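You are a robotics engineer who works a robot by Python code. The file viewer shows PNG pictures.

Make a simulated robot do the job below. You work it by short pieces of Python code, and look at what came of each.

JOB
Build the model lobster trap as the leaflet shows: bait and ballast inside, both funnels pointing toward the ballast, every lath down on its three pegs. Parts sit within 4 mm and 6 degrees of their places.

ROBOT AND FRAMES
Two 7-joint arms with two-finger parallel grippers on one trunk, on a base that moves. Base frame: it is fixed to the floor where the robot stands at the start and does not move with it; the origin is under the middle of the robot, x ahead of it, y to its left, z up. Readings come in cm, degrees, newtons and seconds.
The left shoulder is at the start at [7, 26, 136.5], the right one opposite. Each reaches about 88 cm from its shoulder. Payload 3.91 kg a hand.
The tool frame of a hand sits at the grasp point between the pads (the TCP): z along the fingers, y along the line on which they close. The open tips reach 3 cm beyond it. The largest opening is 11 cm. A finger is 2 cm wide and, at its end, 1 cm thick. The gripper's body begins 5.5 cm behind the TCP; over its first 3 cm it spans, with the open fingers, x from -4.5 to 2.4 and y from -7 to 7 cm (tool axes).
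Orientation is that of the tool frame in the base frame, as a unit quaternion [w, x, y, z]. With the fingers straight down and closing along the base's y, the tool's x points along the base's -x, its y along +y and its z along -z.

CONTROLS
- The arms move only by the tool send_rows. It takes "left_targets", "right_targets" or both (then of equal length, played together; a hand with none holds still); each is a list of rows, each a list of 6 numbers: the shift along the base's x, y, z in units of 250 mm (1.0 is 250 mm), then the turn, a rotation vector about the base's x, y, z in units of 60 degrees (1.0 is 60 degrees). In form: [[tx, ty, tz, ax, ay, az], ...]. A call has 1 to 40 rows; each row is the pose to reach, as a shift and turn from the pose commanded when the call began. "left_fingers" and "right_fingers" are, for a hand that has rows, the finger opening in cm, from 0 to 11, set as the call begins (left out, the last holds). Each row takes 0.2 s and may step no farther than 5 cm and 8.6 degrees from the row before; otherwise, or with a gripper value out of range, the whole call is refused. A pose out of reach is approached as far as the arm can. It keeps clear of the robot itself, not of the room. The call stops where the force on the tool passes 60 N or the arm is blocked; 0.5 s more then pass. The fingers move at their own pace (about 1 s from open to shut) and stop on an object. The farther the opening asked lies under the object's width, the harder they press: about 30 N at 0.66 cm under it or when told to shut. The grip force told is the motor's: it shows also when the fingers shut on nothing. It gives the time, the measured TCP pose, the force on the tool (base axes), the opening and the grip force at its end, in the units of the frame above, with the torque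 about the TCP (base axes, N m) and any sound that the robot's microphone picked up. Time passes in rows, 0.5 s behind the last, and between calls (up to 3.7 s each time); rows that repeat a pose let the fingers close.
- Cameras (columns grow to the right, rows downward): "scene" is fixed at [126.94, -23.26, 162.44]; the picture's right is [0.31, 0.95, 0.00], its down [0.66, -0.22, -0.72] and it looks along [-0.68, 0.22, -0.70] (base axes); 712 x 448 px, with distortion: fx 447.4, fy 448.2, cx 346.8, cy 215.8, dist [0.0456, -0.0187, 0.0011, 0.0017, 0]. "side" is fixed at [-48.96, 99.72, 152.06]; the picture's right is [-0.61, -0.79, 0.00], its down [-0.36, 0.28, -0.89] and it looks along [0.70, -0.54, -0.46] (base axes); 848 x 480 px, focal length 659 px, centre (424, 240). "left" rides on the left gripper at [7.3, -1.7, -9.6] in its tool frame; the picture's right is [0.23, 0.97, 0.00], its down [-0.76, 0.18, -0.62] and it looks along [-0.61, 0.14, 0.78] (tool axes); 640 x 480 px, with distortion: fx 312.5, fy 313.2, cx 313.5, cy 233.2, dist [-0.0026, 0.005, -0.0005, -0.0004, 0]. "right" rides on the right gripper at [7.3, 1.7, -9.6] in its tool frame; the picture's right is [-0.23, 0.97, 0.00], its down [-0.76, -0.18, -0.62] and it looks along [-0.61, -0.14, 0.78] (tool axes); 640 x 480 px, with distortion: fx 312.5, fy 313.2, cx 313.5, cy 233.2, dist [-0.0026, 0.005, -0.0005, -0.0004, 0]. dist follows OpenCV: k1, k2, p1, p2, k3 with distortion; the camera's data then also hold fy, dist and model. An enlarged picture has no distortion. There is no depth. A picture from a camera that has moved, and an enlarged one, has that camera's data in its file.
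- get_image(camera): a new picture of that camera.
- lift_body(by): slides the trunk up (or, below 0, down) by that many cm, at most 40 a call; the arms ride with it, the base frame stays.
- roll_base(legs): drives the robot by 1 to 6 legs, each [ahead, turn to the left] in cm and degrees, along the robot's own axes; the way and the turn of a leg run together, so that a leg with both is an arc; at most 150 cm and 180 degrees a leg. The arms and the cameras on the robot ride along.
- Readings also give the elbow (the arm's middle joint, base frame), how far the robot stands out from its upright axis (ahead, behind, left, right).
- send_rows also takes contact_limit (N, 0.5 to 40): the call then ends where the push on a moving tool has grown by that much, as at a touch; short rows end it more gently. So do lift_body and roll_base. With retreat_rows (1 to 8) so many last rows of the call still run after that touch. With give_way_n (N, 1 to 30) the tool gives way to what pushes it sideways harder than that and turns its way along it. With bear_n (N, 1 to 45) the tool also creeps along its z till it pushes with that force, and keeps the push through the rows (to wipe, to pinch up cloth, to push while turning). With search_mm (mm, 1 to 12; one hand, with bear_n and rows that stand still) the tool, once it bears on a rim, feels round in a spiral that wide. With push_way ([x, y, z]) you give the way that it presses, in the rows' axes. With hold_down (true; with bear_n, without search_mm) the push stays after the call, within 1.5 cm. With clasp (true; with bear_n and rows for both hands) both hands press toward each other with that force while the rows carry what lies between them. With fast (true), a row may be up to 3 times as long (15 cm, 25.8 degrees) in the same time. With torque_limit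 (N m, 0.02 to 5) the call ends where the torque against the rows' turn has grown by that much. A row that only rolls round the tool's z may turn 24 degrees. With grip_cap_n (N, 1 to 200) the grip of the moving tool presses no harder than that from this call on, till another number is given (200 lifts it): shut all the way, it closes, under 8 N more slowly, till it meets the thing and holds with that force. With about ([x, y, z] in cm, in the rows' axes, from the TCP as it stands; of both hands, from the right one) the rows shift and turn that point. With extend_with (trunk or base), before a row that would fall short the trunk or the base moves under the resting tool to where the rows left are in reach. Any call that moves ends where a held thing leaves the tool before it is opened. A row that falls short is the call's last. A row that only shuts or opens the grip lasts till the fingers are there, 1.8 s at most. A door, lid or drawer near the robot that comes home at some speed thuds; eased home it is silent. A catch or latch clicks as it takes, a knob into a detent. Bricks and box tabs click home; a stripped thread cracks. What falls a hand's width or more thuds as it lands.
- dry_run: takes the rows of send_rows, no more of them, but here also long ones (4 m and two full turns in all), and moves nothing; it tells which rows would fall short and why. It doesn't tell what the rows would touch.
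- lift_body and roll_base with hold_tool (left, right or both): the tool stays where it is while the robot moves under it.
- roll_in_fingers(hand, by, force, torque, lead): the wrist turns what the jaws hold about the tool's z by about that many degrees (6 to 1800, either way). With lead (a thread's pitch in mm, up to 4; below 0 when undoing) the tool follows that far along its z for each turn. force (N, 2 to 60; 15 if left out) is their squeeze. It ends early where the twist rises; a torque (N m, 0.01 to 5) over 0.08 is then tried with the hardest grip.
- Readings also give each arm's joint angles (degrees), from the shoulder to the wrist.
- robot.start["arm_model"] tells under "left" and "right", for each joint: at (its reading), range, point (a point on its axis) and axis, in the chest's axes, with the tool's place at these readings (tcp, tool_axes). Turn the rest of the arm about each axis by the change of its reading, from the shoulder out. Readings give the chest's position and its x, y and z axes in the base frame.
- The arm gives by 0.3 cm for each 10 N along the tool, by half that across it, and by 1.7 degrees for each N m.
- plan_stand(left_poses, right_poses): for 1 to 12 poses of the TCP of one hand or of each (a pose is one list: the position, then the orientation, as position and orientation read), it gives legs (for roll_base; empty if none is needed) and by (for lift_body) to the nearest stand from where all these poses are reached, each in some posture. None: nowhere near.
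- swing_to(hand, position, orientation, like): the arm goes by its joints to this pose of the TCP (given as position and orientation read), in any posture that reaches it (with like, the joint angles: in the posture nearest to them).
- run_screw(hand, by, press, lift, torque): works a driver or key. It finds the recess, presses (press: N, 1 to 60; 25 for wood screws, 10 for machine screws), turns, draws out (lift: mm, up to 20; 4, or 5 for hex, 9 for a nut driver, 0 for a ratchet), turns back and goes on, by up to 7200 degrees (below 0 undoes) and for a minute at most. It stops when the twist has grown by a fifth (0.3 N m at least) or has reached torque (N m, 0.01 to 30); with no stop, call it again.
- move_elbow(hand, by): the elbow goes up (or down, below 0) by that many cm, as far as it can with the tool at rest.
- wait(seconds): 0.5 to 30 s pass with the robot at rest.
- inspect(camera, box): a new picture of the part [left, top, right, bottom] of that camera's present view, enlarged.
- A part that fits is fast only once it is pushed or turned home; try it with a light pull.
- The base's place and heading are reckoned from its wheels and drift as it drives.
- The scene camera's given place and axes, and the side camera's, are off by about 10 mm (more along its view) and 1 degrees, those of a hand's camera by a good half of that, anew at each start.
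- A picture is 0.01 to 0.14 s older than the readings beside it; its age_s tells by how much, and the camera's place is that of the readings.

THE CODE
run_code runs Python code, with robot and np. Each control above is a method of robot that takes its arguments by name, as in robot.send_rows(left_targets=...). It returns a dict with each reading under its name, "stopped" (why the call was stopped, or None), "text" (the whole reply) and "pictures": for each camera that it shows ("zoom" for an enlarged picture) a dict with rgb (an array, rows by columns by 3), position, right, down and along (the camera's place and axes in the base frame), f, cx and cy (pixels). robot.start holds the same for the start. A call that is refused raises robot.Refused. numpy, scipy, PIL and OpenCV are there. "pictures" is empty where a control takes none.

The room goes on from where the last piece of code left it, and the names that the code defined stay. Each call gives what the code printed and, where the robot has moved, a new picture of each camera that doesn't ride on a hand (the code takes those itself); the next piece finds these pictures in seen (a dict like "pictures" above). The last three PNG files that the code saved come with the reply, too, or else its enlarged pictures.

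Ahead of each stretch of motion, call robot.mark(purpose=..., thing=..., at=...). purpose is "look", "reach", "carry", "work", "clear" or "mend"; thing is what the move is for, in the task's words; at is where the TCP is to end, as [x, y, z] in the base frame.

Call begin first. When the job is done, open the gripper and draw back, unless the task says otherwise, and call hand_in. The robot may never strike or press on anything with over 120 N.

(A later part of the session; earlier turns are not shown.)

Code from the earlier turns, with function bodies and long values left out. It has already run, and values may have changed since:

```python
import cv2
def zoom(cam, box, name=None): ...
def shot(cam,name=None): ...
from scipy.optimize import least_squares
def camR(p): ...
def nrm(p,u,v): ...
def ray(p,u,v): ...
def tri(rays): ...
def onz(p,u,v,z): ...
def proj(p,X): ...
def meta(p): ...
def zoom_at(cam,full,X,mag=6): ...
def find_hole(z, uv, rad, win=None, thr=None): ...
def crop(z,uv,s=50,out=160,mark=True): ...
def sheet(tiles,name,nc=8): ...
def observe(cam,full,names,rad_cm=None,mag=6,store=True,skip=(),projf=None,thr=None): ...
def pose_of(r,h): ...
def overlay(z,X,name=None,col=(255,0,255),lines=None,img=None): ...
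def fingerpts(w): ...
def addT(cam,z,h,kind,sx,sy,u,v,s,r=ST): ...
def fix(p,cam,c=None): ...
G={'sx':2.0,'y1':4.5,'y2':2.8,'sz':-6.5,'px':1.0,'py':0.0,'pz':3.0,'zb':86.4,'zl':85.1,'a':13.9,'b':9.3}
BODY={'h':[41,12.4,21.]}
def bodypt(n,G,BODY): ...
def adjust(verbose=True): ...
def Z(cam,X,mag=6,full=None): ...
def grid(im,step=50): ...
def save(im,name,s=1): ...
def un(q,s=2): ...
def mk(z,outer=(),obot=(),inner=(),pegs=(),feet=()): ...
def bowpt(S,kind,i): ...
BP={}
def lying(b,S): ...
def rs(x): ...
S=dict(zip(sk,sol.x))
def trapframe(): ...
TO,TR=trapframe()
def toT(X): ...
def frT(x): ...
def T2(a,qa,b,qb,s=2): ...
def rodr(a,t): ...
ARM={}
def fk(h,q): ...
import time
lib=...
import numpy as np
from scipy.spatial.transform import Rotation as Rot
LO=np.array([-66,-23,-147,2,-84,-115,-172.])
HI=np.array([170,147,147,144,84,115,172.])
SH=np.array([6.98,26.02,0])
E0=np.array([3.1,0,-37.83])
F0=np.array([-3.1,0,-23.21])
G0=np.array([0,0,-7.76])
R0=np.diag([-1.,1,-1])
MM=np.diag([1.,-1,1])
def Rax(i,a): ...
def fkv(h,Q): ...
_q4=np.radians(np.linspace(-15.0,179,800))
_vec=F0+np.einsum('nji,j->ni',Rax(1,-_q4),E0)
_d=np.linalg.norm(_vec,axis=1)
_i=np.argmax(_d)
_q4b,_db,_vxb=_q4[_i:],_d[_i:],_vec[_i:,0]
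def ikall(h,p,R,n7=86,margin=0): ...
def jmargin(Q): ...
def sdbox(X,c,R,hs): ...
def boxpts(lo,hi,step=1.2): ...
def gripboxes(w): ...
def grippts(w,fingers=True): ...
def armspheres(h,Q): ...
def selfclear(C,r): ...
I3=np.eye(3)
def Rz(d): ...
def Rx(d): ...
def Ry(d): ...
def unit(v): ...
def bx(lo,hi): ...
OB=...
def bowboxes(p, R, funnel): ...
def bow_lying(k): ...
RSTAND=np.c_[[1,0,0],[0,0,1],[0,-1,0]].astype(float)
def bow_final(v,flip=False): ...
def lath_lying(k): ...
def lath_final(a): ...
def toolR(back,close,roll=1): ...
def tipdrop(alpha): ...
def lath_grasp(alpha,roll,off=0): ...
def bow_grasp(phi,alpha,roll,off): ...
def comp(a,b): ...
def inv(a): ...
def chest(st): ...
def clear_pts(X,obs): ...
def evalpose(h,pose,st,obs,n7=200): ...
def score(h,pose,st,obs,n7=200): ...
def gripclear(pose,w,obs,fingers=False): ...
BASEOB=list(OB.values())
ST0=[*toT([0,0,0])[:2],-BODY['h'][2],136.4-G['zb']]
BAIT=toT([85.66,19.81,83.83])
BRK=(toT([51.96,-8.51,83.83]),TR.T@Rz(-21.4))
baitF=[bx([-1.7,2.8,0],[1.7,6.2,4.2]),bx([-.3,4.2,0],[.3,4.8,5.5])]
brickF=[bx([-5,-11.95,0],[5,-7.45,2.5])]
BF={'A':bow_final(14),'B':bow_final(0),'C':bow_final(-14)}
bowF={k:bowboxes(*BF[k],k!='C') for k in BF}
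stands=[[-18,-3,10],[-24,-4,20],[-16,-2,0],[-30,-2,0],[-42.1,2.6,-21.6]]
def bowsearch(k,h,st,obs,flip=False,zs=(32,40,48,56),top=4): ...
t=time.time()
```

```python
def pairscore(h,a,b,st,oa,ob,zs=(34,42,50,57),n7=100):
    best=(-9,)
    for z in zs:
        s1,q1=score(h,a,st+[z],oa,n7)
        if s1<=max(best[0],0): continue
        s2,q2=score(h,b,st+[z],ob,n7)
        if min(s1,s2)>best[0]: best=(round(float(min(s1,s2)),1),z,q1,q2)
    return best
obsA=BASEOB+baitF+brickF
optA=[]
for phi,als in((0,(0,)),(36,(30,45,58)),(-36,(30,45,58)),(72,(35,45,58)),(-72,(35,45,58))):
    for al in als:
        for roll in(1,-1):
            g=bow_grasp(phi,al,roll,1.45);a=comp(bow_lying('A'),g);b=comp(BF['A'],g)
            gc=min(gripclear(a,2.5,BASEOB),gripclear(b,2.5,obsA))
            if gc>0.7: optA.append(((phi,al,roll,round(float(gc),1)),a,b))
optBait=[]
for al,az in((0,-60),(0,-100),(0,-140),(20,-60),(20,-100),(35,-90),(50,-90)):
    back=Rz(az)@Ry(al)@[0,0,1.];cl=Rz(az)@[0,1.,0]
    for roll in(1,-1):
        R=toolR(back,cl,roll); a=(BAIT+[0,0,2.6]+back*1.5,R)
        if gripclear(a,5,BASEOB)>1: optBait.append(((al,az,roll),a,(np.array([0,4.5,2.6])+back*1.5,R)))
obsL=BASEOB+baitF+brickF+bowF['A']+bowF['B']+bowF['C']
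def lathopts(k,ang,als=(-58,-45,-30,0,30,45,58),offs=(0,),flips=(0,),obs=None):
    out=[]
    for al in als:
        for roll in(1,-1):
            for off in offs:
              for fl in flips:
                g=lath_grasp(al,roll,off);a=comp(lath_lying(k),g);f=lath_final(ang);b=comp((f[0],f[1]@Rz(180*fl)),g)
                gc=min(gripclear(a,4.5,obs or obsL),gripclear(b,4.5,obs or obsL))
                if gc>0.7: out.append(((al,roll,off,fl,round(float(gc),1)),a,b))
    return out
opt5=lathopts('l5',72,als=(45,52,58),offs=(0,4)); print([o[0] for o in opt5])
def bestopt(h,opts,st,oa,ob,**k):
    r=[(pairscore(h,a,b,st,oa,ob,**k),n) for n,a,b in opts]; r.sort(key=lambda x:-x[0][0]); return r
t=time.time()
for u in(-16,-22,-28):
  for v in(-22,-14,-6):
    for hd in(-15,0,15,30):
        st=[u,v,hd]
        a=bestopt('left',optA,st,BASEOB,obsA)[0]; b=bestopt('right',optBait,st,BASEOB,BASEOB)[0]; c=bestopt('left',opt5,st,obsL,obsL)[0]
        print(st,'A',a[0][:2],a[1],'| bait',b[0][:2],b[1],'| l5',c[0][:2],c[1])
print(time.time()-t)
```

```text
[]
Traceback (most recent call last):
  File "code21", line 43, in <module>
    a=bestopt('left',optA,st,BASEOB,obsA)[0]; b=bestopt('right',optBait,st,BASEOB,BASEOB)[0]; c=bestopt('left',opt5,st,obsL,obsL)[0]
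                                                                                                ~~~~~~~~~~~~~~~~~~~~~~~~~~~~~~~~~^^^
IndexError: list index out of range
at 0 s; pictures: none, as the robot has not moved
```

```python
def gparts(pose,w,obs):
    return [round(float(clear_pts(boxpts(a,b)@pose[1].T+pose[0],obs).min()),1) for a,b in gripboxes(w)[:3]]
for al in(40,45,50,55,60,65):
    for roll in(1,-1):
        for off in(0,4,8):
            g=lath_grasp(al,roll,off);a=comp(lath_lying('l5'),g);b=comp(lath_final(72),g)
            w6=b[0]-19*b[1][:,2]
            print(al,roll,off,'pick',gparts(a,4.5,obsL),'place leaf',gparts(b,4.5,[OB['leaf']]),'rest',gparts(b,4.5,[o for o in obsL if o is not OB['leaf']]),'wrist',np.round([clear_pts(b[0]-s*b[1][:,2],obsL)-r for s,r in((15,4.2),(19,5))],1))
```

```text
40 1 0 pick [5.4, 7.8, 3.6] place leaf [-0.3, 0.8, 4.3] rest [3.5, 6.8, 2.2] wrist [-2.  -4.9]
40 1 4 pick [5.5, 8.8, 3.6] place leaf [-0.3, 0.8, 4.8] rest [3.5, 7.1, 3.4] wrist [-2.  -2.2]
40 1 8 pick [5.6, 8.8, 3.6] place leaf [-0.3, 0.8, 7.2] rest [3.5, 7.8, 5.5] wrist [0.5 1.8]
40 -1 0 pick [5.4, 4.4, 5.8] place leaf [-0.3, 3.8, -0.2] rest [3.5, 5.6, 5.6] wrist [-2.  -4.9]
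40 -1 4 pick [5.5, 4.4, 9.4] place leaf [-0.3, 3.8, -0.2] rest [3.5, 3.3, 3.6] wrist [-2.  -2.2]
40 -1 8 pick [5.6, 4.4, 11.2] place leaf [-0.3, 5.1, -0.2] rest [3.5, 3.4, 4.7] wrist [0.5 1.8]
45 1 0 pick [5.0, 8.5, 2.4] place leaf [-0.3, 1.1, 5.1] rest [3.3, 7.1, 1.0] wrist [-1.4 -4. ]
45 1 4 pick [5.1, 8.5, 2.4] place leaf [-0.3, 1.1, 5.8] rest [3.3, 8.0, 2.9] wrist [-1.  -0.7]
45 1 8 pick [5.1, 8.5, 2.4] place leaf [0.0, 1.1, 8.0] rest [3.3, 7.3, 5.1] wrist [1.9 3.3]
45 -1 0 pick [5.0, 3.6, 7.0] place leaf [-0.3, 4.4, -0.3] rest [3.3, 5.1, 4.8] wrist [-1.4 -4. ]
45 -1 4 pick [5.1, 3.6, 10.1] place leaf [-0.3, 4.4, -0.3] rest [3.3, 2.5, 3.8] wrist [-1.  -0.7]
45 -1 8 pick [5.1, 3.6, 11.8] place leaf [0.0, 6.1, -0.3] rest [3.3, 3.1, 5.9] wrist [1.9 3.3]
50 1 0 pick [4.5, 8.2, 1.3] place leaf [-0.3, 1.5, 5.9] rest [3.1, 7.7, 0.2] wrist [-0.6 -2.6]
50 1 4 pick [4.5, 8.2, 1.3] place leaf [-0.3, 1.5, 6.7] rest [3.1, 8.0, 2.3] wrist [0.2 0.9]
50 1 8 pick [4.5, 8.2, 1.3] place leaf [0.7, 1.6, 8.8] rest [3.1, 6.8, 4.8] wrist [3.3 4.8]
50 -1 0 pick [4.5, 2.9, 8.2] place leaf [-0.3, 5.1, -0.3] rest [3.1, 4.3, 4.4] wrist [-0.6 -2.6]
50 -1 4 pick [4.5, 2.9, 10.7] place leaf [-0.3, 5.2, -0.3] rest [3.1, 1.7, 4.6] wrist [0.2 0.9]
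50 -1 8 pick [4.5, 2.9, 12.4] place leaf [0.7, 6.9, -0.3] rest [3.1, 2.8, 7.0] wrist [3.3 4.8]
55 1 0 pick [3.8, 7.8, 0.1] place leaf [-0.2, 2.0, 6.7] rest [2.9, 7.8, 0.1] wrist [ 0.2 -1. ]
55 1 4 pick [3.8, 7.8, 0.1] place leaf [-0.2, 2.0, 7.7] rest [2.9, 7.8, 1.9] wrist [1.4 2.4]
55 1 8 pick [3.8, 7.8, 0.1] place leaf [1.5, 2.5, 9.5] rest [2.8, 6.3, 4.4] wrist [4.5 6.2]
55 -1 0 pick [3.8, 2.1, 9.4] place leaf [-0.2, 5.8, -0.2] rest [2.9, 3.2, 4.6] wrist [ 0.2 -1. ]
55 -1 4 pick [3.8, 2.1, 11.3] place leaf [-0.2, 6.0, -0.2] rest [2.9, 1.0, 5.7] wrist [1.4 2.4]
55 -1 8 pick [3.8, 2.1, 12.0] place leaf [1.5, 7.6, -0.2] rest [2.8, 2.5, 7.9] wrist [4.5 6.2]
60 1 0 pick [3.1, 7.3, -1.1] place leaf [0.1, 2.5, 7.6] rest [2.7, 7.8, -0.3] wrist [1.1 0.5]
60 1 4 pick [3.1, 7.3, -1.1] place leaf [0.8, 2.5, 8.5] rest [2.3, 7.1, 1.7] wrist [2.7 3.9]
60 1 8 pick [3.1, 7.3, -1.1] place leaf [2.1, 3.3, 10.1] rest [2.4, 5.8, 4.0] wrist [5.8 6.1]
60 -1 0 pick [3.1, 1.3, 10.6] place leaf [0.1, 6.5, -0.3] rest [2.7, 2.2, 5.2] wrist [1.1 0.5]
60 -1 4 pick [3.1, 1.3, 11.5] place leaf [0.8, 6.9, -0.3] rest [2.3, 0.4, 6.8] wrist [2.7 3.9]
60 -1 8 pick [3.1, 1.3, 11.5] place leaf [2.1, 8.3, -0.3] rest [2.4, 2.4, 7.9] wrist [5.8 6.1]
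65 1 0 pick [2.4, 6.8, -2.3] place leaf [0.8, 3.1, 8.4] rest [2.2, 7.6, -0.6] wrist [2.1 2. ]
65 1 4 pick [2.4, 6.8, -2.3] place leaf [1.5, 3.1, 9.3] rest [1.4, 6.2, 1.4] wrist [3.9 5.2]
65 1 8 pick [2.4, 6.8, -2.3] place leaf [2.7, 4.1, 10.8] rest [2.2, 5.3, 3.7] wrist [5.9 5.6]
65 -1 0 pick [2.4, 0.5, 11.0] place leaf [0.8, 7.3, -0.2] rest [2.2, 1.0, 6.1] wrist [2.1 2. ]
65 -1 4 pick [2.4, 0.5, 11.0] place leaf [1.5, 7.8, -0.2] rest [1.4, -0.1, 7.7] wrist [3.9 5.2]
65 -1 8 pick [2.4, 0.5, 11.0] place leaf [2.7, 8.9, 0.2] rest [2.2, 2.2, 7.7] wrist [5.9 5.6]
at 0 s; pictures: none, as the robot has not moved
```

```python
def lath_tgrasp(ang_sign,off,beta,roll,depth=2.4):
    # thickness grip from the upper edge; lath local x = width (upper edge is -x*sign), tilt beta along the length
    b=np.radians(beta); back=np.array([-ang_sign*np.cos(b),np.sin(b),0]); R=toolR(back,np.array([0,0,1.]),roll)
    tip=np.array([-ang_sign*(1.6-depth),off,0]); return tip+3*back,R
optFar=[]
for off,be in((3.7,0),(-3.7,0),(2.6,15),(-2.6,-15)):
    for roll in(1,-1):
        b=comp(lath_final(72),lath_tgrasp(1,off,be,roll)); gc=gripclear(b,2,obsL,True); print(off,be,roll,round(gc,2))
        if gc>0.3: optFar.append(((off,be,roll),b,b))
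opt5=[]
for al in(0,20,40):
    for roll in(1,-1):
        for off in(7,10):
            a=comp(lath_lying('l5'),lath_grasp(al,roll,off))
            if gripclear(a,4.5,obsL)>1.5: opt5.append(((al,roll,off),a,a))
t=time.time()
for u in(-16,-22,-28):
  for v in(-20,-12,-4):
    for hd in(-15,0,15,30):
        st=[u,v,hd]
        a=bestopt('left',optA,st,BASEOB,obsA)[0]; b=bestopt('right',optBait,st,BASEOB,BASEOB)[0]; c=bestopt('left',opt5,st,obsL,obsL)[0]
        d=bestopt('right',optFar,st,obsL,obsL)[0]
        print(st,'A',a[0][:2],a[1],'| bait',b[0][:2],b[1],'| l5',c[0][:2],c[1],'| far',d[0][:2],d[1])
print(time.time()-t)
```

```text
3.7 0 1 0.58
3.7 0 -1 0.58
-3.7 0 1 0.58
-3.7 0 -1 0.58
2.6 15 1 0.41
2.6 15 -1 0.91
-2.6 -15 1 0.91
-2.6 -15 -1 0.41
[-16, -20, -15] A (1.7, 57) (-36, 45, -1, 2.5) | bait (-4.2, 34) (50, -90, 1) | l5 (10.3, 50) (40, 1, 7) | far (-9,) (3.7, 0, 1)
[-16, -20, 0] A (1.2, 57) (36, 45, 1, 2.5) | bait (3.1, 42) (50, -90, -1) | l5 (9.0, 42) (40, 1, 7) | far (0.9, 57) (-2.6, -15, 1)
[-16, -20, 15] A (4.3, 57) (36, 58, -1, 1.7) | bait (4.2, 50) (50, -90, 1) | l5 (5.7, 34) (20, 1, 10) | far (2.0, 50) (-2.6, -15, -1)
[-16, -20, 30] A (4.1, 57) (36, 58, -1, 1.7) | bait (4.4, 57) (50, -90, 1) | l5 (1.1, 34) (0, -1, 10) | far (4.7, 57) (-2.6, -15, -1)
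[-16, -12, -15] A (2.0, 50) (-36, 30, 1, 1.2) | bait (-2.1, 34) (50, -90, 1) | l5 (10.9, 57) (20, 1, 10) | far (1.9, 57) (-2.6, -15, -1)
[-16, -12, 0] A (0.8, 42) (-36, 58, 1, 1.7) | bait (3.9, 42) (50, -90, -1) | l5 (9.8, 42) (40, 1, 7) | far (2.6, 57) (-2.6, -15, -1)
[-16, -12, 15] A (0.9, 34) (-36, 45, -1, 2.5) | bait (4.4, 50) (50, -90, -1) | l5 (8.4, 34) (40, 1, 7) | far (5.5, 57) (-2.6, -15, -1)
[-16, -12, 30] A (0.9, 57) (36, 58, -1, 1.7) | bait (5.1, 57) (20, -60, -1) | l5 (1.5, 34) (20, 1, 10) | far (4.8, 57) (-2.6, -15, 1)
[-16, -4, -15] A (4.0, 57) (-36, 58, 1, 1.7) | bait (-0.1, 34) (50, -90, 1) | l5 (11.6, 57) (20, 1, 10) | far (4.0, 57) (-2.6, -15, 1)
[-16, -4, 0] A (3.4, 50) (-36, 58, 1, 1.7) | bait (2.7, 50) (20, -60, 1) | l5 (10.3, 50) (40, 1, 7) | far (6.2, 57) (-2.6, -15, -1)
[-16, -4, 15] A (0.9, 42) (-36, 58, 1, 1.7) | bait (5.7, 57) (20, -60, -1) | l5 (9.3, 34) (40, 1, 7) | far (4.9, 57) (-2.6, -15, 1)
[-16, -4, 30] A (-4.4, 57) (36, 58, -1, 1.7) | bait (4.0, 57) (20, -60, 1) | l5 (2.4, 34) (40, 1, 7) | far (3.5, 57) (-2.6, -15, 1)
[-22, -20, -15] A (0.8, 57) (-36, 45, -1, 2.5) | bait (-9,) (0, -60, 1) | l5 (8.6, 42) (40, 1, 7) | far (0.1, 57) (-2.6, -15, -1)
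[-22, -20, 0] A (0.1, 57) (36, 45, -1, 3.4) | bait (1.7, 34) (50, -90, 1) | l5 (5.7, 34) (20, 1, 10) | far (2.1, 57) (-2.6, -15, 1)
[-22, -20, 15] A (2.9, 57) (36, 58, -1, 1.7) | bait (4.4, 42) (50, -90, -1) | l5 (2.8, 34) (0, 1, 10) | far (3.0, 57) (-2.6, -15, -1)
[-22, -20, 30] A (0.9, 57) (36, 45, -1, 3.4) | bait (5.1, 50) (20, -60, 1) | l5 (-9,) (0, 1, 7) | far (5.4, 57) (-2.6, -15, -1)
[-22, -12, -15] A (1.7, 42) (-36, 30, 1, 1.2) | bait (-9,) (0, -60, 1) | l5 (10.3, 42) (40, 1, 7) | far (2.6, 57) (-2.6, -15, -1)
[-22, -12, 0] A (2.3, 42) (-36, 45, -1, 2.5) | bait (1.1, 34) (50, -90, 1) | l5 (8.4, 34) (40, 1, 7) | far (3.8, 57) (-2.6, -15, 1)
[-22, -12, 15] A (0.5, 42) (-72, 58, 1, 1.7) | bait (3.8, 42) (50, -90, -1) | l5 (4.6, 34) (0, -1, 10) | far (5.3, 57) (-2.6, -15, -1)
[-22, -12, 30] A (1.3, 57) (36, 58, -1, 1.7) | bait (5.8, 50) (20, -60, 1) | l5 (-9,) (0, 1, 7) | far (6.0, 57) (-2.6, -15, -1)
[-22, -4, -15] A (3.8, 50) (-36, 58, 1, 1.7) | bait (-9,) (0, -60, 1) | l5 (10.3, 50) (40, 1, 7) | far (5.4, 57) (-2.6, -15, 1)
[-22, -4, 0] A (2.6, 34) (-36, 45, 1, 3.4) | bait (0.2, 42) (20, -100, 1) | l5 (9.5, 42) (40, 1, 7) | far (5.8, 57) (-2.6, -15, 1)
[-22, -4, 15] A (0.2, 34) (-72, 58, 1, 1.7) | bait (3.4, 50) (20, -60, 1) | l5 (4.7, 34) (40, 1, 7) | far (5.7, 57) (-2.6, -15, -1)
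[-22, -4, 30] A (-1.8, 57) (36, 58, -1, 1.7) | bait (5.8, 57) (20, -60, -1) | l5 (-9,) (0, 1, 7) | far (3.9, 57) (-2.6, -15, 1)
[-28, -20, -15] A (0.9, 57) (36, 58, -1, 1.7) | bait (-9,) (0, -60, 1) | l5 (5.0, 34) (20, 1, 10) | far (0.1, 57) (-2.6, -15, 1)
[-28, -20, 0] A (0.4, 57) (36, 45, -1, 3.4) | bait (-9,) (0, -60, 1) | l5 (3.2, 34) (20, -1, 7) | far (2.8, 57) (-2.6, -15, 1)
[-28, -20, 15] A (1.9, 34) (72, 58, -1, 1.7) | bait (1.7, 34) (50, -90, 1) | l5 (-9,) (0, 1, 7) | far (4.8, 57) (-2.6, -15, -1)
[-28, -20, 30] A (-2.1, 50) (36, 45, -1, 3.4) | bait (4.1, 42) (50, -90, -1) | l5 (-9,) (0, 1, 7) | far (5.6, 57) (-2.6, -15, -1)
[-28, -12, -15] A (1.7, 50) (-36, 45, 1, 3.4) | bait (-9,) (0, -60, 1) | l5 (8.4, 34) (40, 1, 7) | far (2.9, 57) (-2.6, -15, 1)
[-28, -12, 0] A (1.6, 42) (-72, 45, -1, 2.5) | bait (-9,) (0, -60, 1) | l5 (4.2, 34) (0, -1, 10) | far (5.3, 57) (-2.6, -15, 1)
[-28, -12, 15] A (1.5, 50) (-72, 58, 1, 1.7) | bait (1.3, 34) (50, -90, 1) | l5 (-9,) (0, 1, 7) | far (6.3, 57) (-2.6, -15, -1)
[-28, -12, 30] A (0.5, 34) (-72, 58, 1, 1.7) | bait (3.1, 42) (20, -60, 1) | l5 (-9,) (0, 1, 7) | far (6.7, 57) (-2.6, -15, -1)
[-28, -4, -15] A (2.5, 42) (-36, 45, 1, 3.4) | bait (-9,) (0, -60, 1) | l5 (9.8, 34) (40, 1, 7) | far (5.7, 57) (-2.6, -15, 1)
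[-28, -4, 0] A (1.7, 50) (-72, 58, 1, 1.7) | bait (-9,) (0, -60, 1) | l5 (5.9, 34) (40, -1, 7) | far (6.7, 57) (-2.6, -15, 1)
[-28, -4, 15] A (0.3, 57) (-72, 58, 1, 1.7) | bait (0.7, 42) (0, -60, 1) | l5 (-9,) (0, 1, 7) | far (6.7, 57) (-2.6, -15, 1)
[-28, -4, 30] A (-3.7, 57) (36, 58, -1, 1.7) | bait (3.6, 50) (0, -60, 1) | l5 (-9,) (0, 1, 7) | far (4.7, 57) (-2.6, -15, 1)
46.18335151672363
at 0 s; pictures: none, as the robot has not moved
```

```python
def bowopts(k,obs,fin,sets=((0,(0,-20,20)),(36,(0,30)),(-36,(0,30)),(72,(30,45)),(-72,(30,45)))):
    out=[]
    for phi,als in sets:
        for al in als:
            for roll in(1,-1):
                g=bow_grasp(phi,al,roll,1.45);a=comp(bow_lying(k),g);b=comp(fin,g)
                gc=min(gripclear(a,2.5,BASEOB),gripclear(b,2.5,obs))
                if gc>0.7: out.append(((phi,al,roll,round(float(gc),1)),a,b))
    return out
obsB=obsA+bowF['A'];obsC=obsB+bowF['B']
top=((0,(0,)),(-36,(30,)),(36,(30,)))
oA=bowopts('A',obsA,BF['A'],top);oB=bowopts('B',obsB,BF['B'],top);oC=bowopts('C',obsC,BF['C'],top)
print([o[0] for o in oA])
t=time.time()
for u in(-17,-23):
  for v in(-4,4,12,20):
    for hd in(0,15,30):
        st=[u,v,hd]
        res=[bestopt('right',o,st,BASEOB,ob)[0] for o,ob in((oA,obsA),(oB,obsB),(oC,obsC),(optBait,BASEOB))]+[bestopt('left',opt5,st,obsL,obsL)[0],bestopt('right',optFar,st,obsL,obsL)[0]]
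        print(st,' | '.join(f'{n} {r[0][:2]} {r[1][:3]}' for n,r in zip(['A','B','C','bait','l5','far'],res)))
print(time.time()-t)
```

```text
[(-36, 30, 1, 1.2), (-36, 30, -1, 1.2), (36, 30, 1, 1.2), (36, 30, -1, 1.2)]
[-17, -4, 0] A (-9,) (-36, 30, 1) | B (8.6, 57) (-36, 30, -1) | C (8.3, 57) (0, 0, 1) | bait (2.3, 42) (20, -60, -1) | l5 (10.3, 50) (40, 1, 7) | far (6.0, 57) (-2.6, -15, -1)
[-17, -4, 15] A (-9,) (-36, 30, 1) | B (7.3, 57) (-36, 30, -1) | C (8.3, 57) (0, 0, 1) | bait (5.4, 57) (20, -60, -1) | l5 (9.3, 34) (40, 1, 7) | far (5.1, 57) (-2.6, -15, -1)
[-17, -4, 30] A (-9,) (-36, 30, 1) | B (7.0, 57) (36, 30, -1) | C (8.3, 57) (0, 0, 1) | bait (4.4, 57) (20, -60, -1) | l5 (0.2, 34) (20, 1, 10) | far (3.6, 57) (-2.6, -15, 1)
[-17, 4, 0] A (-9,) (-36, 30, 1) | B (7.8, 57) (-36, 30, -1) | C (8.1, 57) (0, 0, 1) | bait (2.8, 50) (20, -60, -1) | l5 (10.3, 50) (40, 1, 7) | far (4.7, 57) (-2.6, -15, 1)
[-17, 4, 15] A (-9,) (-36, 30, 1) | B (6.9, 57) (-36, 30, 1) | C (8.3, 57) (0, 0, 1) | bait (5.7, 57) (20, -60, -1) | l5 (8.8, 34) (40, 1, 10) | far (3.4, 57) (-3.7, 0, -1)
[-17, 4, 30] A (0.3, 50) (36, 30, 1) | B (6.9, 57) (36, 30, 1) | C (8.3, 57) (0, 0, 1) | bait (4.9, 57) (20, -60, 1) | l5 (1.4, 34) (40, 1, 10) | far (2.5, 57) (-3.7, 0, -1)
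[-17, 12, 0] A (-9,) (-36, 30, 1) | B (8.0, 57) (-36, 30, -1) | C (8.0, 57) (0, 0, 1) | bait (3.1, 57) (0, -60, 1) | l5 (10.3, 50) (40, 1, 7) | far (4.0, 57) (3.7, 0, -1)
[-17, 12, 15] A (-9,) (-36, 30, 1) | B (7.2, 57) (-36, 30, 1) | C (8.2, 57) (0, 0, -1) | bait (4.6, 57) (20, -60, -1) | l5 (7.1, 34) (40, 1, 10) | far (3.5, 57) (3.7, 0, -1)
[-17, 12, 30] A (1.0, 57) (-36, 30, 1) | B (7.5, 57) (36, 30, 1) | C (7.3, 50) (0, 0, -1) | bait (3.9, 57) (0, -60, 1) | l5 (-9,) (0, 1, 7) | far (2.5, 57) (3.7, 0, 1)
[-17, 20, 0] A (-9,) (-36, 30, 1) | B (8.7, 57) (-36, 30, 1) | C (6.8, 50) (0, 0, 1) | bait (3.1, 57) (0, -60, -1) | l5 (10.3, 34) (40, 1, 7) | far (3.5, 57) (3.7, 0, -1)
[-17, 20, 15] A (0.2, 50) (36, 30, -1) | B (8.5, 57) (-36, 30, -1) | C (6.8, 50) (0, 0, 1) | bait (3.9, 57) (20, -60, -1) | l5 (4.9, 34) (40, 1, 10) | far (2.4, 57) (-2.6, -15, 1)
[-17, 20, 30] A (4.9, 57) (-36, 30, -1) | B (8.5, 57) (-36, 30, -1) | C (5.3, 57) (0, 0, -1) | bait (3.6, 57) (20, -60, -1) | l5 (-9,) (0, 1, 7) | far (2.5, 57) (-2.6, -15, -1)
[-23, -4, 0] A (-9,) (-36, 30, 1) | B (9.0, 57) (-36, 30, -1) | C (8.2, 57) (0, 0, 1) | bait (-9,) (0, -60, 1) | l5 (9.6, 34) (40, 1, 7) | far (6.2, 57) (-2.6, -15, 1)
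[-23, -4, 15] A (-9,) (-36, 30, 1) | B (8.3, 57) (-36, 30, -1) | C (8.3, 57) (0, 0, 1) | bait (3.1, 42) (20, -60, -1) | l5 (3.3, 34) (20, -1, 10) | far (5.9, 57) (-2.6, -15, -1)
[-23, -4, 30] A (-9,) (-36, 30, 1) | B (7.1, 57) (-36, 30, -1) | C (8.3, 57) (0, 0, 1) | bait (5.4, 57) (20, -60, -1) | l5 (-9,) (0, 1, 7) | far (4.0, 57) (-2.6, -15, 1)
[-23, 4, 0] A (-9,) (-36, 30, 1) | B (8.9, 57) (-36, 30, -1) | C (7.1, 57) (0, 0, 1) | bait (0.4, 34) (0, -100, -1) | l5 (9.9, 34) (40, 1, 7) | far (6.1, 57) (-2.6, -15, 1)
[-23, 4, 15] A (-9,) (-36, 30, 1) | B (7.8, 57) (-36, 30, -1) | C (8.3, 57) (0, 0, 1) | bait (3.3, 50) (20, -60, -1) | l5 (4.5, 34) (40, 1, 10) | far (4.3, 57) (-3.7, 0, -1)
[-23, 4, 30] A (1.3, 50) (36, 30, 1) | B (7.0, 57) (-36, 30, -1) | C (8.3, 57) (0, 0, 1) | bait (5.3, 57) (20, -60, -1) | l5 (-9,) (0, 1, 7) | far (2.9, 57) (3.7, 0, -1)
[-23, 12, 0] A (-9,) (-36, 30, 1) | B (8.5, 57) (-36, 30, -1) | C (7.2, 50) (0, 0, 1) | bait (1.0, 42) (0, -60, 1) | l5 (10.3, 34) (40, 1, 7) | far (5.1, 57) (-3.7, 0, 1)
[-23, 12, 15] A (-9,) (-36, 30, 1) | B (8.0, 57) (-36, 30, -1) | C (7.2, 57) (0, 0, 1) | bait (3.5, 57) (0, -60, 1) | l5 (3.9, 34) (40, 1, 10) | far (4.3, 57) (3.7, 0, -1)
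[-23, 12, 30] A (2.4, 57) (36, 30, -1) | B (7.6, 57) (-36, 30, -1) | C (7.3, 57) (0, 0, 1) | bait (4.2, 57) (20, -60, -1) | l5 (-9,) (0, 1, 7) | far (2.3, 57) (-2.6, -15, 1)
[-23, 20, 0] A (0.1, 42) (36, 30, 1) | B (8.5, 57) (36, 30, 1) | C (5.7, 42) (0, 0, 1) | bait (-9,) (0, -60, 1) | l5 (9.3, 34) (40, 1, 10) | far (4.9, 57) (3.7, 0, 1)
[-23, 20, 15] A (1.7, 57) (36, 30, -1) | B (9.0, 57) (-36, 30, -1) | C (5.6, 50) (0, 0, 1) | bait (3.3, 57) (0, -100, -1) | l5 (1.7, 34) (40, 1, 10) | far (3.3, 57) (-2.6, -15, -1)
[-23, 20, 30] A (4.9, 57) (-36, 30, -1) | B (8.5, 57) (-36, 30, -1) | C (3.3, 50) (-36, 30, 1) | bait (3.9, 57) (20, -60, -1) | l5 (-9,) (0, 1, 7) | far (2.4, 57) (2.6, 15, -1)
21.766525983810425
at 0 s; pictures: none, as the robot has not moved
```

```python
top=((0,(0,-18,18)),)
def bowopts2(k,obs,fin,als):
    out=[]
    for side in(1,-1):
      for al in als:
        for roll in(1,-1):
            g=bow_grasp(0,al*side,roll,1.45*side+(0.6*side if al else 0));a=comp(bow_lying(k),g);b=comp(fin,g)
            out.append(((side,al,roll,round(float(gripclear(b,2.5,obs)),1)),a,b))
    return out
oA=[o for o in bowopts2('A',obsA,BF['A'],(18,))];oB=bowopts2('B',obsB,BF['B'],(0,));oC=bowopts2('C',obsC,BF['C'],(0,))
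print([(o[0],np.round(o[2][0],1)) for o in oA])
for u in(-19,-24):
  for v in(12,18,24):
    for hd in(25,35,45):
        st=[u,v,hd]
        res=[bestopt('right',o,st,BASEOB,ob,zs=(44,50,56))[0] for o,ob in((oA,obsA),(oB,obsB),(oC,obsC),(optBait,BASEOB))]
        print(st,' | '.join(f'{n} {r[0][:2]} {r[1][:3]}' for n,r in zip(['A','B','C','bait'],res)))
```

```text
[((1, 18, 1, 1.1), array([ 2. , 11.4, 11.3])), ((1, 18, -1, 1.1), array([ 2. , 11.4, 11.3])), ((-1, 18, 1, 1.1), array([-2. , 11.4, 11.3])), ((-1, 18, -1, 1.1), array([-2. , 11.4, 11.3]))]
[-19, 12, 25] A (4.3, 50) (1, 18, -1) | B (6.1, 56) (1, 0, -1) | C (8.3, 56) (-1, 0, 1) | bait (3.7, 56) (0, -60, 1)
[-19, 12, 35] A (4.3, 50) (1, 18, 1) | B (6.1, 56) (1, 0, 1) | C (7.2, 50) (-1, 0, 1) | bait (3.1, 56) (20, -60, -1)
[-19, 12, 45] A (4.3, 50) (1, 18, 1) | B (6.1, 56) (1, 0, 1) | C (5.0, 44) (-1, 0, -1) | bait (1.8, 56) (35, -90, -1)
[-19, 18, 25] A (4.3, 50) (1, 18, 1) | B (6.1, 56) (1, 0, -1) | C (6.9, 56) (-1, 0, -1) | bait (1.1, 56) (35, -90, -1)
[-19, 18, 35] A (4.3, 50) (1, 18, 1) | B (6.1, 56) (1, 0, 1) | C (3.7, 56) (1, 0, -1) | bait (2.5, 56) (0, -60, -1)
[-19, 18, 45] A (4.3, 50) (1, 18, 1) | B (6.1, 44) (1, 0, 1) | C (3.2, 56) (-1, 0, -1) | bait (3.2, 56) (20, -60, -1)
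[-19, 24, 25] A (4.3, 50) (1, 18, -1) | B (6.1, 56) (1, 0, 1) | C (5.2, 56) (-1, 0, -1) | bait (3.3, 56) (20, -60, -1)
[-19, 24, 35] A (4.3, 50) (1, 18, 1) | B (6.1, 56) (1, 0, 1) | C (3.4, 56) (-1, 0, 1) | bait (3.5, 56) (20, -60, -1)
[-19, 24, 45] A (4.3, 50) (1, 18, 1) | B (5.8, 44) (-1, 0, 1) | C (1.4, 50) (-1, 0, -1) | bait (4.0, 56) (20, -60, -1)
[-24, 12, 25] A (4.3, 50) (1, 18, -1) | B (6.1, 56) (1, 0, -1) | C (8.3, 56) (-1, 0, 1) | bait (4.0, 56) (0, -60, 1)
[-24, 12, 35] A (4.3, 50) (1, 18, -1) | B (6.1, 56) (1, 0, 1) | C (6.0, 56) (-1, 0, -1) | bait (3.5, 56) (20, -60, 1)
[-24, 12, 45] A (4.3, 50) (1, 18, 1) | B (6.1, 56) (1, 0, 1) | C (3.6, 44) (-1, 0, -1) | bait (2.6, 56) (0, -60, 1)
[-24, 18, 25] A (4.3, 50) (1, 18, -1) | B (6.1, 56) (1, 0, -1) | C (6.7, 56) (-1, 0, 1) | bait (2.9, 56) (20, -60, -1)
[-24, 18, 35] A (4.3, 50) (1, 18, -1) | B (6.1, 56) (1, 0, 1) | C (4.2, 56) (1, 0, 1) | bait (3.3, 56) (20, -60, -1)
[-24, 18, 45] A (4.3, 50) (1, 18, 1) | B (6.1, 50) (1, 0, 1) | C (3.3, 56) (-1, 0, 1) | bait (3.3, 56) (20, -60, -1)
[-24, 24, 25] A (4.3, 44) (1, 18, -1) | B (6.1, 56) (1, 0, 1) | C (2.9, 50) (1, 0, -1) | bait (2.7, 56) (0, -100, -1)
[-24, 24, 35] A (4.3, 44) (1, 18, 1) | B (6.1, 56) (1, 0, 1) | C (2.7, 50) (1, 0, 1) | bait (3.5, 56) (20, -60, -1)
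[-24, 24, 45] A (4.3, 44) (1, 18, 1) | B (4.5, 44) (-1, 0, 1) | C (0.8, 50) (-1, 0, 1) | bait (4.1, 56) (20, -60, -1)
at 0 s; pictures: none, as the robot has not moved
```

```python
def brick_g(roll): return np.array([0,0,0.9+3.]),toolR([0,0,1.],np.array([0,1.,0]),roll)
BRF=(np.array([0.02,-9.69,0]),I3)
for roll in(1,-1):
    a=comp(BRK,brick_g(roll));b=comp(BRF,brick_g(roll))
    for z in(44,50.6,56):
        st=ST0[:3]+[z]
        s1,q1=score('right',a,st,BASEOB);s2,q2=score('right',b,st,BASEOB)
        print(roll,z,round(s1,1),np.round(q1) if q1 is not None else None,round(s2,1),np.round(q2) if q2 is not None else None)
def jpath(h,q0,q1,st,obs,n=30):
    Q=q0+(q1-q0)*np.linspace(0,1,n)[:,None]; p,R,*_=fkv(h,Q); c=chest(st); W=p@c[1].T+c[0]
    C,r=armspheres(h,Q); cl=(clear_pts(C@c[1].T+c[0],obs)-r).min()
    d=unit(W[-1]-W[0]); dev=np.linalg.norm(np.cross(W-W[0],d),axis=1).max()
    return dict(dev=round(dev,1),zmin=round(W[:,2].min(),1),zmax=round(W[:,2].max(),1),cl=round(cl,1),sc=round(selfclear(C,r).min(),1),tilt=round(np.degrees(np.arccos(-R[:,2,2].max()))))
for roll in(1,-1):
    a=comp(BRK,brick_g(roll)); pre=(a[0]+[0,0,12],a[1])
    Q,m,cl=evalpose('right',pre,ST0,BASEOB,700); k=(m>10)&(cl>2); Q=Q[k]
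    for q in Q[np.argsort(Q[:,4])][::3]: print(roll,np.round(q),jpath('right',ARM['right']['q0'],q,ST0,BASEOB))
```

```text
1 44 2.6 [  95.    0. -137.   86.  -44.    7. -162.] 2.6 [  82.   -8. -108.   85.  -73.   -7.  162.]
1 50.6 1.7 [  86.   -2. -140.   77.  -40.    6. -165.] 3.5 [  75.   -9. -112.   77.  -68.  -10.  155.]
1 56 3.5 [ 59.   6. -90.  57. -70. -24. 158.] 3.5 [  64.   -9. -106.   65.  -69.  -18.  143.]
-1 44 6.1 [  87.    6. -120.   83.  -60.    0.   10.] 3.6 [  85.   -9. -112.   86.  -68.   -4.  -16.]
-1 50.6 6.6 [  78.    5. -120.   74.  -57.   -3.    3.] 3.5 [  75.   -9. -112.   77.  -67.  -10.  -25.]
-1 56 6.5 [  70.    3. -117.   62.  -57.   -6.   -6.] 3.5 [  64.   -9. -106.   65.  -69.  -18.  -37.]
1 [  99.    4. -129.   91.  -51.    8. -162.] {'dev': np.float64(17.1), 'zmin': np.float64(7.5), 'zmax': np.float64(27.4), 'cl': np.float64(15.8), 'sc': np.float64(11.0), 'tilt': 46}
1 [ 100.    3. -132.   92.  -48.    9. -160.] {'dev': np.float64(16.9), 'zmin': np.float64(7.6), 'zmax': np.float64(27.4), 'cl': np.float64(15.8), 'sc': np.float64(10.8), 'tilt': 47}
1 [ 102.    2. -135.   92.  -45.   10. -159.] {'dev': np.float64(16.8), 'zmin': np.float64(7.8), 'zmax': np.float64(27.4), 'cl': np.float64(15.7), 'sc': np.float64(10.5), 'tilt': 49}
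-1 [  87.   10. -106.   87.  -73.   -3.    9.] {'dev': np.float64(18.7), 'zmin': np.float64(6.0), 'zmax': np.float64(27.6), 'cl': np.float64(16.1), 'sc': np.float64(11.9), 'tilt': 35}
-1 [  89.    9. -110.   88.  -70.   -0.   10.] {'dev': np.float64(18.4), 'zmin': np.float64(6.3), 'zmax': np.float64(27.5), 'cl': np.float64(16.1), 'sc': np.float64(11.9), 'tilt': 37}
-1 [  91.    9. -114.   89.  -66.    2.   12.] {'dev': np.float64(18.1), 'zmin': np.float64(6.5), 'zmax': np.float64(27.5), 'cl': np.float64(16.1), 'sc': np.float64(11.8), 'tilt': 39}
-1 [  93.    8. -118.   89.  -63.    3.   13.] {'dev': np.float64(17.9), 'zmin': np.float64(6.7), 'zmax': np.float64(27.5), 'cl': np.float64(16.1), 'sc': np.float64(11.7), 'tilt': 40}
-1 [  95.    7. -121.   90.  -59.    5.   15.] {'dev': np.float64(17.6), 'zmin': np.float64(7.0), 'zmax': np.float64(27.5), 'cl': np.float64(16.0), 'sc': np.float64(11.5), 'tilt': 42}
-1 [  96.    6. -124.   90.  -56.    6.   16.] {'dev': np.float64(17.4), 'zmin': np.float64(7.1), 'zmax': np.float64(27.5), 'cl': np.float64(15.9), 'sc': np.float64(11.3), 'tilt': 44}
-1 [  98.    5. -128.   91.  -53.    8.   17.] {'dev': np.float64(17.2), 'zmin': np.float64(7.3), 'zmax': np.float64(27.5), 'cl': np.float64(15.9), 'sc': np.float64(11.1), 'tilt': 45}
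-1 [ 100.    3. -131.   91.  -50.    9.   19.] {'dev': np.float64(17.0), 'zmin': np.float64(7.5), 'zmax': np.float64(27.4), 'cl': np.float64(15.8), 'sc': np.float64(10.9), 'tilt': 47}
-1 [ 101.    2. -134.   92.  -47.   10.   20.] {'dev': np.float64(16.8), 'zmin': np.float64(7.7), 'zmax': np.float64(27.4), 'cl': np.float64(15.8), 'sc': np.float64(10.7), 'tilt': 48}
-1 [ 102.    1. -136.   92.  -43.   11.   22.] {'dev': np.float64(16.7), 'zmin': np.float64(7.8), 'zmax': np.float64(27.4), 'cl': np.float64(15.7), 'sc': np.float64(10.4), 'tilt': 49}
at 0 s; pictures: none, as the robot has not moved
```

```python
from scipy.ndimage import map_coordinates, gaussian_filter
def boxmodel(lo,hi):
    lo=np.array(lo,float);hi=np.array(hi,float);E=[]
    for i in range(3):
        j,k=(i+1)%3,(i+2)%3
        for a in(lo[j],hi[j]):
            for b in(lo[k],hi[k]):
                A=np.zeros(3);A[j]=a;A[k]=b;B=A.copy();A[i]=lo[i];B[i]=hi[i];E.append((A,B))
    return dict(E=E,B=[bx(lo,hi)],C=[])
def circ(c,r,n=12,R=I3):
    p=[np.array(c)+R@[r*np.cos(2*np.pi*i/n),r*np.sin(2*np.pi*i/n),0] for i in range(n+1)]; return list(zip(p[:-1],p[1:]))
SB=dict(t=1.45,ao=9.5,ai=8.12,c=2.48,sill=0.8,lo=9.99,li=8.56)
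def bowmodel(s=None):
    s=s or SB;E=[];t=s['t']/2
    def ring(ap,leg):
        r=ap/np.cos(np.radians(18)); V=[np.array([r*np.sin(np.radians(a)),s['c']+r*np.cos(np.radians(a))]) for a in(-90,-54,-18,18,54,90)]
        return [np.array([V[0][0],0])]+V+[np.array([V[-1][0],0])]
    O=ring(s['ao'],0);In=ring(s['ai'],0);In[0][1]=In[-1][1]=s['sill']
    for z in(-t,t):
        for V in(O,In):
            for a,b in zip(V,V[1:]+V[:1]): E.append((np.r_[a,z],np.r_[b,z]))
    for i in(0,2,3,4,5,7): E.append((np.r_[O[i],-t],np.r_[O[i],t]))
    B=[];C=[]
    for a in(-72,-36,0,36,72):
        n=np.array([np.sin(np.radians(a)),np.cos(np.radians(a)),0]);tt=np.array([n[1],-n[0],0]);c=np.array([0,s['c'],0])
        B.append((c+n*(s['ao']+s['ai'])/2,np.c_[tt,n,[0,0,1.]],np.array([s['ao']*np.tan(np.radians(18)),(s['ao']-s['ai'])/2,t])))
        C.append((c+n*(s['ao']+0.1),c+n*(s['ao']+1.0),0.3))
    B.append(bx([-s['lo'],0,-t],[s['lo'],s['sill'],t]))
    for g in(-1,1):
        B.append((np.array([g*(s['lo']+s['li'])/2,s['c']/2,0]),I3,np.array([(s['lo']-s['li'])/2,s['c']/2,t])))
        C.append((np.array([g*9.27,-0.1,0]),np.array([g*9.27,-1.4,0]),0.5))
    return dict(E=E,B=B,C=C)
def lathmodel(L=15.8,W=1.6,T=0.4):
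    m=boxmodel([-W,-L,-T],[W,L,T])
    for y in(-14.01,0,14.01):
        for z in(-T,T): m['E']+=circ([0,y,z],0.365,10)
    m['dense']=True; return m
def basemodel():
    m=boxmodel([-10.97,-16.5,-2],[10.97,16.5,0])
    for u in(-9.266,9.266):
        for v in(-14.01,0,14.01): m['E']+=circ([u,v,0],0.545,12)
    return m
def tbox(pose,B): return [(pose[0]+pose[1]@c,pose[1]@R,h) for c,R,h in B]
def hidden(X,cam,boxes,shrink=0.03):
    D=cam-X;L=np.linalg.norm(D,axis=1);D=D/L[:,None];hid=np.zeros(len(X),bool)
    for c,R,h in boxes:
        o=(X-c)@R;d=D@R;d=np.where(np.abs(d)<1e-9,1e-9,d);hh=h-shrink
        t1=(-hh-o)/d;t2=(hh-o)/d;tn=np.minimum(t1,t2).max(1);tf=np.maximum(t1,t2).min(1)
        hid|=(tf>tn)&(tf>0.02)&(tn<L)
    return hid
def toTcam(z):
    q=dict(z);q['position']=toT(z['position'])
    for k in('right','down','along'): q[k]=TR.T@z[k]
    return q
def samples(m,pose,z,occ,step=0.35):
    X=[];Tn=[]
    for A,B in m['E']:
        L=np.linalg.norm(B-A);n=max(1,int(L/step))
        for s in((np.arange(n)+0.5)/n if L<0.6 else np.linspace(0.2/L,1-0.2/L,n+1)): X.append(A+(B-A)*s);Tn.append((B-A)/L)
    cl=pose[1].T@(z['position']-pose[0])
    for A,B,r in m['C']:
        a=unit(B-A);s=unit(np.cross(a,cl-A));n=max(2,int(np.linalg.norm(B-A)/0.25))
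        for g in(-1,1):
            for k in np.linspace(0,1,n): X.append(A+(B-A)*k+g*r*s);Tn.append(a)
    X=np.array(X);Tn=np.array(Tn);W=X@pose[1].T+pose[0]
    ok=~hidden(W,z['position'],tbox(pose,m['B']))&~hidden(W,z['position'],occ,-0.08)
    uv=proj(z,W);H,Wd=z['rgb'].shape[:2];ok&=(uv[:,0]>6)&(uv[:,0]<Wd-6)&(uv[:,1]>6)&(uv[:,1]<H-6)&((W-z['position'])@z['along']>2)
    return X[ok],Tn[ok]
def edgesearch(z,W,Tw,rng,thr=5):
    if 'g' not in z: z['g']=[gaussian_filter(np.sqrt(z['rgb'][...,i].astype(np.float32)/255)*255,0.7) for i in range(3)]
    uv=proj(z,W);t=proj(z,W+Tw*0.05)-uv;t/=np.linalg.norm(t,axis=1)[:,None]+1e-9;n=np.c_[-t[:,1],t[:,0]]
    s=np.arange(-rng-1,rng+1.01,0.5);a=np.array([-2,-1,0,1,2.])
    Pp=uv[:,None,None,:]+s[None,:,None,None]*n[:,None,None,:]+a[None,None,:,None]*t[:,None,None,:]
    g=0
    for im in z['g']:
        v=map_coordinates(im,[Pp[...,1],Pp[...,0]],order=1,mode='nearest').mean(2); g=g+(v[:,4:]-v[:,:-4])**2
    g=np.sqrt(g/3);s=s[2:-2]
    pk=np.zeros_like(g,bool);pk[:,1:-1]=(g[:,1:-1]>=g[:,:-2])&(g[:,1:-1]>g[:,2:])&(g[:,1:-1]>thr)
    sc=np.where(pk,np.sqrt(np.minimum(g,30))*np.exp(-0.5*(s/(0.7*rng))**2),0);i=sc.argmax(1);k=np.arange(len(W));ok=sc[k,i]>0;i=np.clip(i,1,len(s)-2)
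    y0,y1,y2=g[k,i-1],g[k,i],g[k,i+1];off=s[i]+0.25*(y0-y2)/np.minimum(y0-2*y1+y2,-1e-6)
    return uv+n*off[:,None],n,ok
def dpose(pose,x,c): # shift and turn about point c
    R=Rot.from_rotvec(np.radians(x[3:])).as_matrix(); return c+R@(pose[0]-c)+x[:3],R@pose[1]
def fitpose(m,pose,views,occ=(),sig=(0.5,0.5,0.5,3,3,3),rngs=(0.5,0.3,0.18,0.1,0.07),verbose=True):
    c=pose[0]+pose[1]@np.mean([a for a,b in m['E']],0);x=np.zeros(6);sig=np.array(sig,float)
    for rg in rngs:
        cur=dpose(pose,x,c);data=[]
        for z in views:
            X,Tn=samples(m,cur,z,list(occ)+z.get('occ',[]))
            if len(X)<2: continue
            ppc=z['f']/np.dot(c-z['position'],z['along'])
            q,n,ok=edgesearch(z,X@cur[1].T+cur[0],Tn@cur[1].T,max(2.5,min(rg*ppc,40)))
            data.append((z,X[ok],q[ok],n[ok],ppc,len(X)))
        def res(x,det=False):
            p=dpose(pose,x,c);r=[((proj(z,X@p[1].T+p[0])-q)*n).sum(1)/ppc/z.get('w',1) for z,X,q,n,ppc,_ in data if len(X)]
            if det: return r
            return np.concatenate([k/0.03 for k in r]+[x/sig])
        sol=least_squares(res,x,loss='cauchy',f_scale=max(rg*0.25/0.03,0.8));x=sol.x
    out=dpose(pose,x,c);r=res(x,True)
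    sd=np.sqrt(np.diag(np.linalg.pinv(sol.jac.T@sol.jac)))*2
    if verbose: print('fit d',np.round(x,2),'sd',np.round(sd,2),'inl',[f'{(np.abs(k)<0.04).sum()}/{d[5]}' for k,d in zip(r,[d for d in data if len(d[1])])])
    return out
def draw(z,items,s=1.0,occ=()):
    im=np.ascontiguousarray(cv2.resize(z['rgb'],None,fx=s,fy=s,interpolation=cv2.INTER_CUBIC))
    for m,pose,col in items:
        X,_=samples(m,pose,z,list(occ)+z.get('occ',[]),0.25)
        if len(X)==0: continue
        for u,v in (proj(z,X@pose[1].T+pose[0])+0.5)*s-0.5: cv2.circle(im,(int(u*16),int(v*16)),14,col,-1,cv2.LINE_AA,4)
    return im
def ZT(cam,x,mag=6,full=None): return toTcam(Z(cam,frT(x),mag,full))
def mosaic(ims,name,nc=2):
    h=max(i.shape[0] for i in ims);w=max(i.shape[1] for i in ims);T=[]
    for i in ims: t=np.zeros((h,w,3),np.uint8);t[:i.shape[0],:i.shape[1]]=i;T.append(t)
    sheet(T,name,min(nc,len(T)))
MAG=(255,0,255);CY=(0,255,255)
BM=bowmodel();LM=lathmodel();PM=basemodel();KM=boxmodel([-4.97,-2.24,0],[4.97,2.24,2.5])
LEAFOCC=[OB['leaf'],OB['table']]
POSE={};ims=[]
for k in'ABC':
    p=bow_lying(k);c=p[0]+p[1]@[0,5,0];V=[ZT('scene',c,5),ZT('side',c,6)]
    POSE[k]=fitpose(BM,p,V,[OB['leaf']],sig=(0.5,0.5,0.02,0.05,0.05,3),rngs=(0.2,0.1,0.07))
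    ims+=[draw(z,[(BM,POSE[k],MAG)],occ=[OB['leaf']]) for z in V]
mosaic(ims,'a.png')
V=[ZT('scene',BRK[0]),ZT('side',BRK[0])];POSE['brick']=fitpose(KM,BRK,V,[OB['base']],sig=(0.5,0.5,0.02,0.05,0.05,3),rngs=(0.2,0.1,0.07))
ims=[draw(z,[(KM,POSE['brick'],MAG)]) for z in V]
V=[ZT('scene',[0,0,0],4),ZT('side',[0,0,0],4.5)];POSE['base']=fitpose(PM,(np.zeros(3),I3),V,rngs=(0.2,0.1,0.07))
ims+=[draw(z,[(PM,POSE['base'],MAG)]) for z in V]
mosaic(ims,'b.png')
for k in('l1','l2','l3','l4','l5'):
    p=lath_lying(k);V=[ZT('scene',p[0],4),ZT('side',p[0],4)];POSE[k]=fitpose(LM,p,V,[OB['leaf'],OB['base']],rngs=(0.2,0.1,0.07))
mosaic([draw(z,[(LM,POSE['l5'],MAG)]) for z in V],'c.png')
```

```text
fit d [-0.07  0.09  0.08 -0.08  0.    0.01] sd [0.01 0.01 0.   0.06 0.04 0.06] inl ['331/447', '422/513']
fit d [ 0.07 -0.03  0.1  -0.04  0.08 -0.1 ] sd [0.01 0.01 0.01 0.05 0.07 0.06] inl ['427/517', '405/506']
fit d [ 0.04 -0.05  0.08 -0.04  0.02 -0.02] sd [0.01 0.01 0.01 0.11 0.09 0.08] inl ['399/440', '164/212']
fit d [-0.   -0.04  0.04 -0.18  0.63 -0.26] sd [0.02 0.02 0.01 0.34 0.27 0.14] inl ['121/150', '78/139']
fit d [-0.02 -0.    0.01 -0.02  0.03 -0.02] sd [0.01 0.01 0.   0.02 0.04 0.03] inl ['459/557', '481/537']
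fit d [-0.01  0.    0.03 -0.02  0.07 -0.  ] sd [0.   0.02 0.   0.03 0.19 0.02] inl ['302/342', '299/331']
fit d [-0.01 -0.    0.01 -0.02  0.06 -0.04] sd [0.   0.02 0.   0.03 0.18 0.02] inl ['304/342', '301/338']
fit d [-0.01 -0.    0.02 -0.02  0.09 -0.03] sd [0.   0.02 0.01 0.03 0.2  0.03] inl ['195/231', '292/335']
fit d [ 0.   -0.    0.03 -0.02 -0.13 -0.02] sd [0.   0.02 0.   0.03 0.2  0.02] inl ['303/342', '308/342']
fit d [-0.01  0.01 -0.01 -0.    0.38 -0.02] sd [0.   0.02 0.01 0.04 0.25 0.02] inl ['305/342', '288/342']
at 0 s; pictures: a.png, b.png, c.png
```

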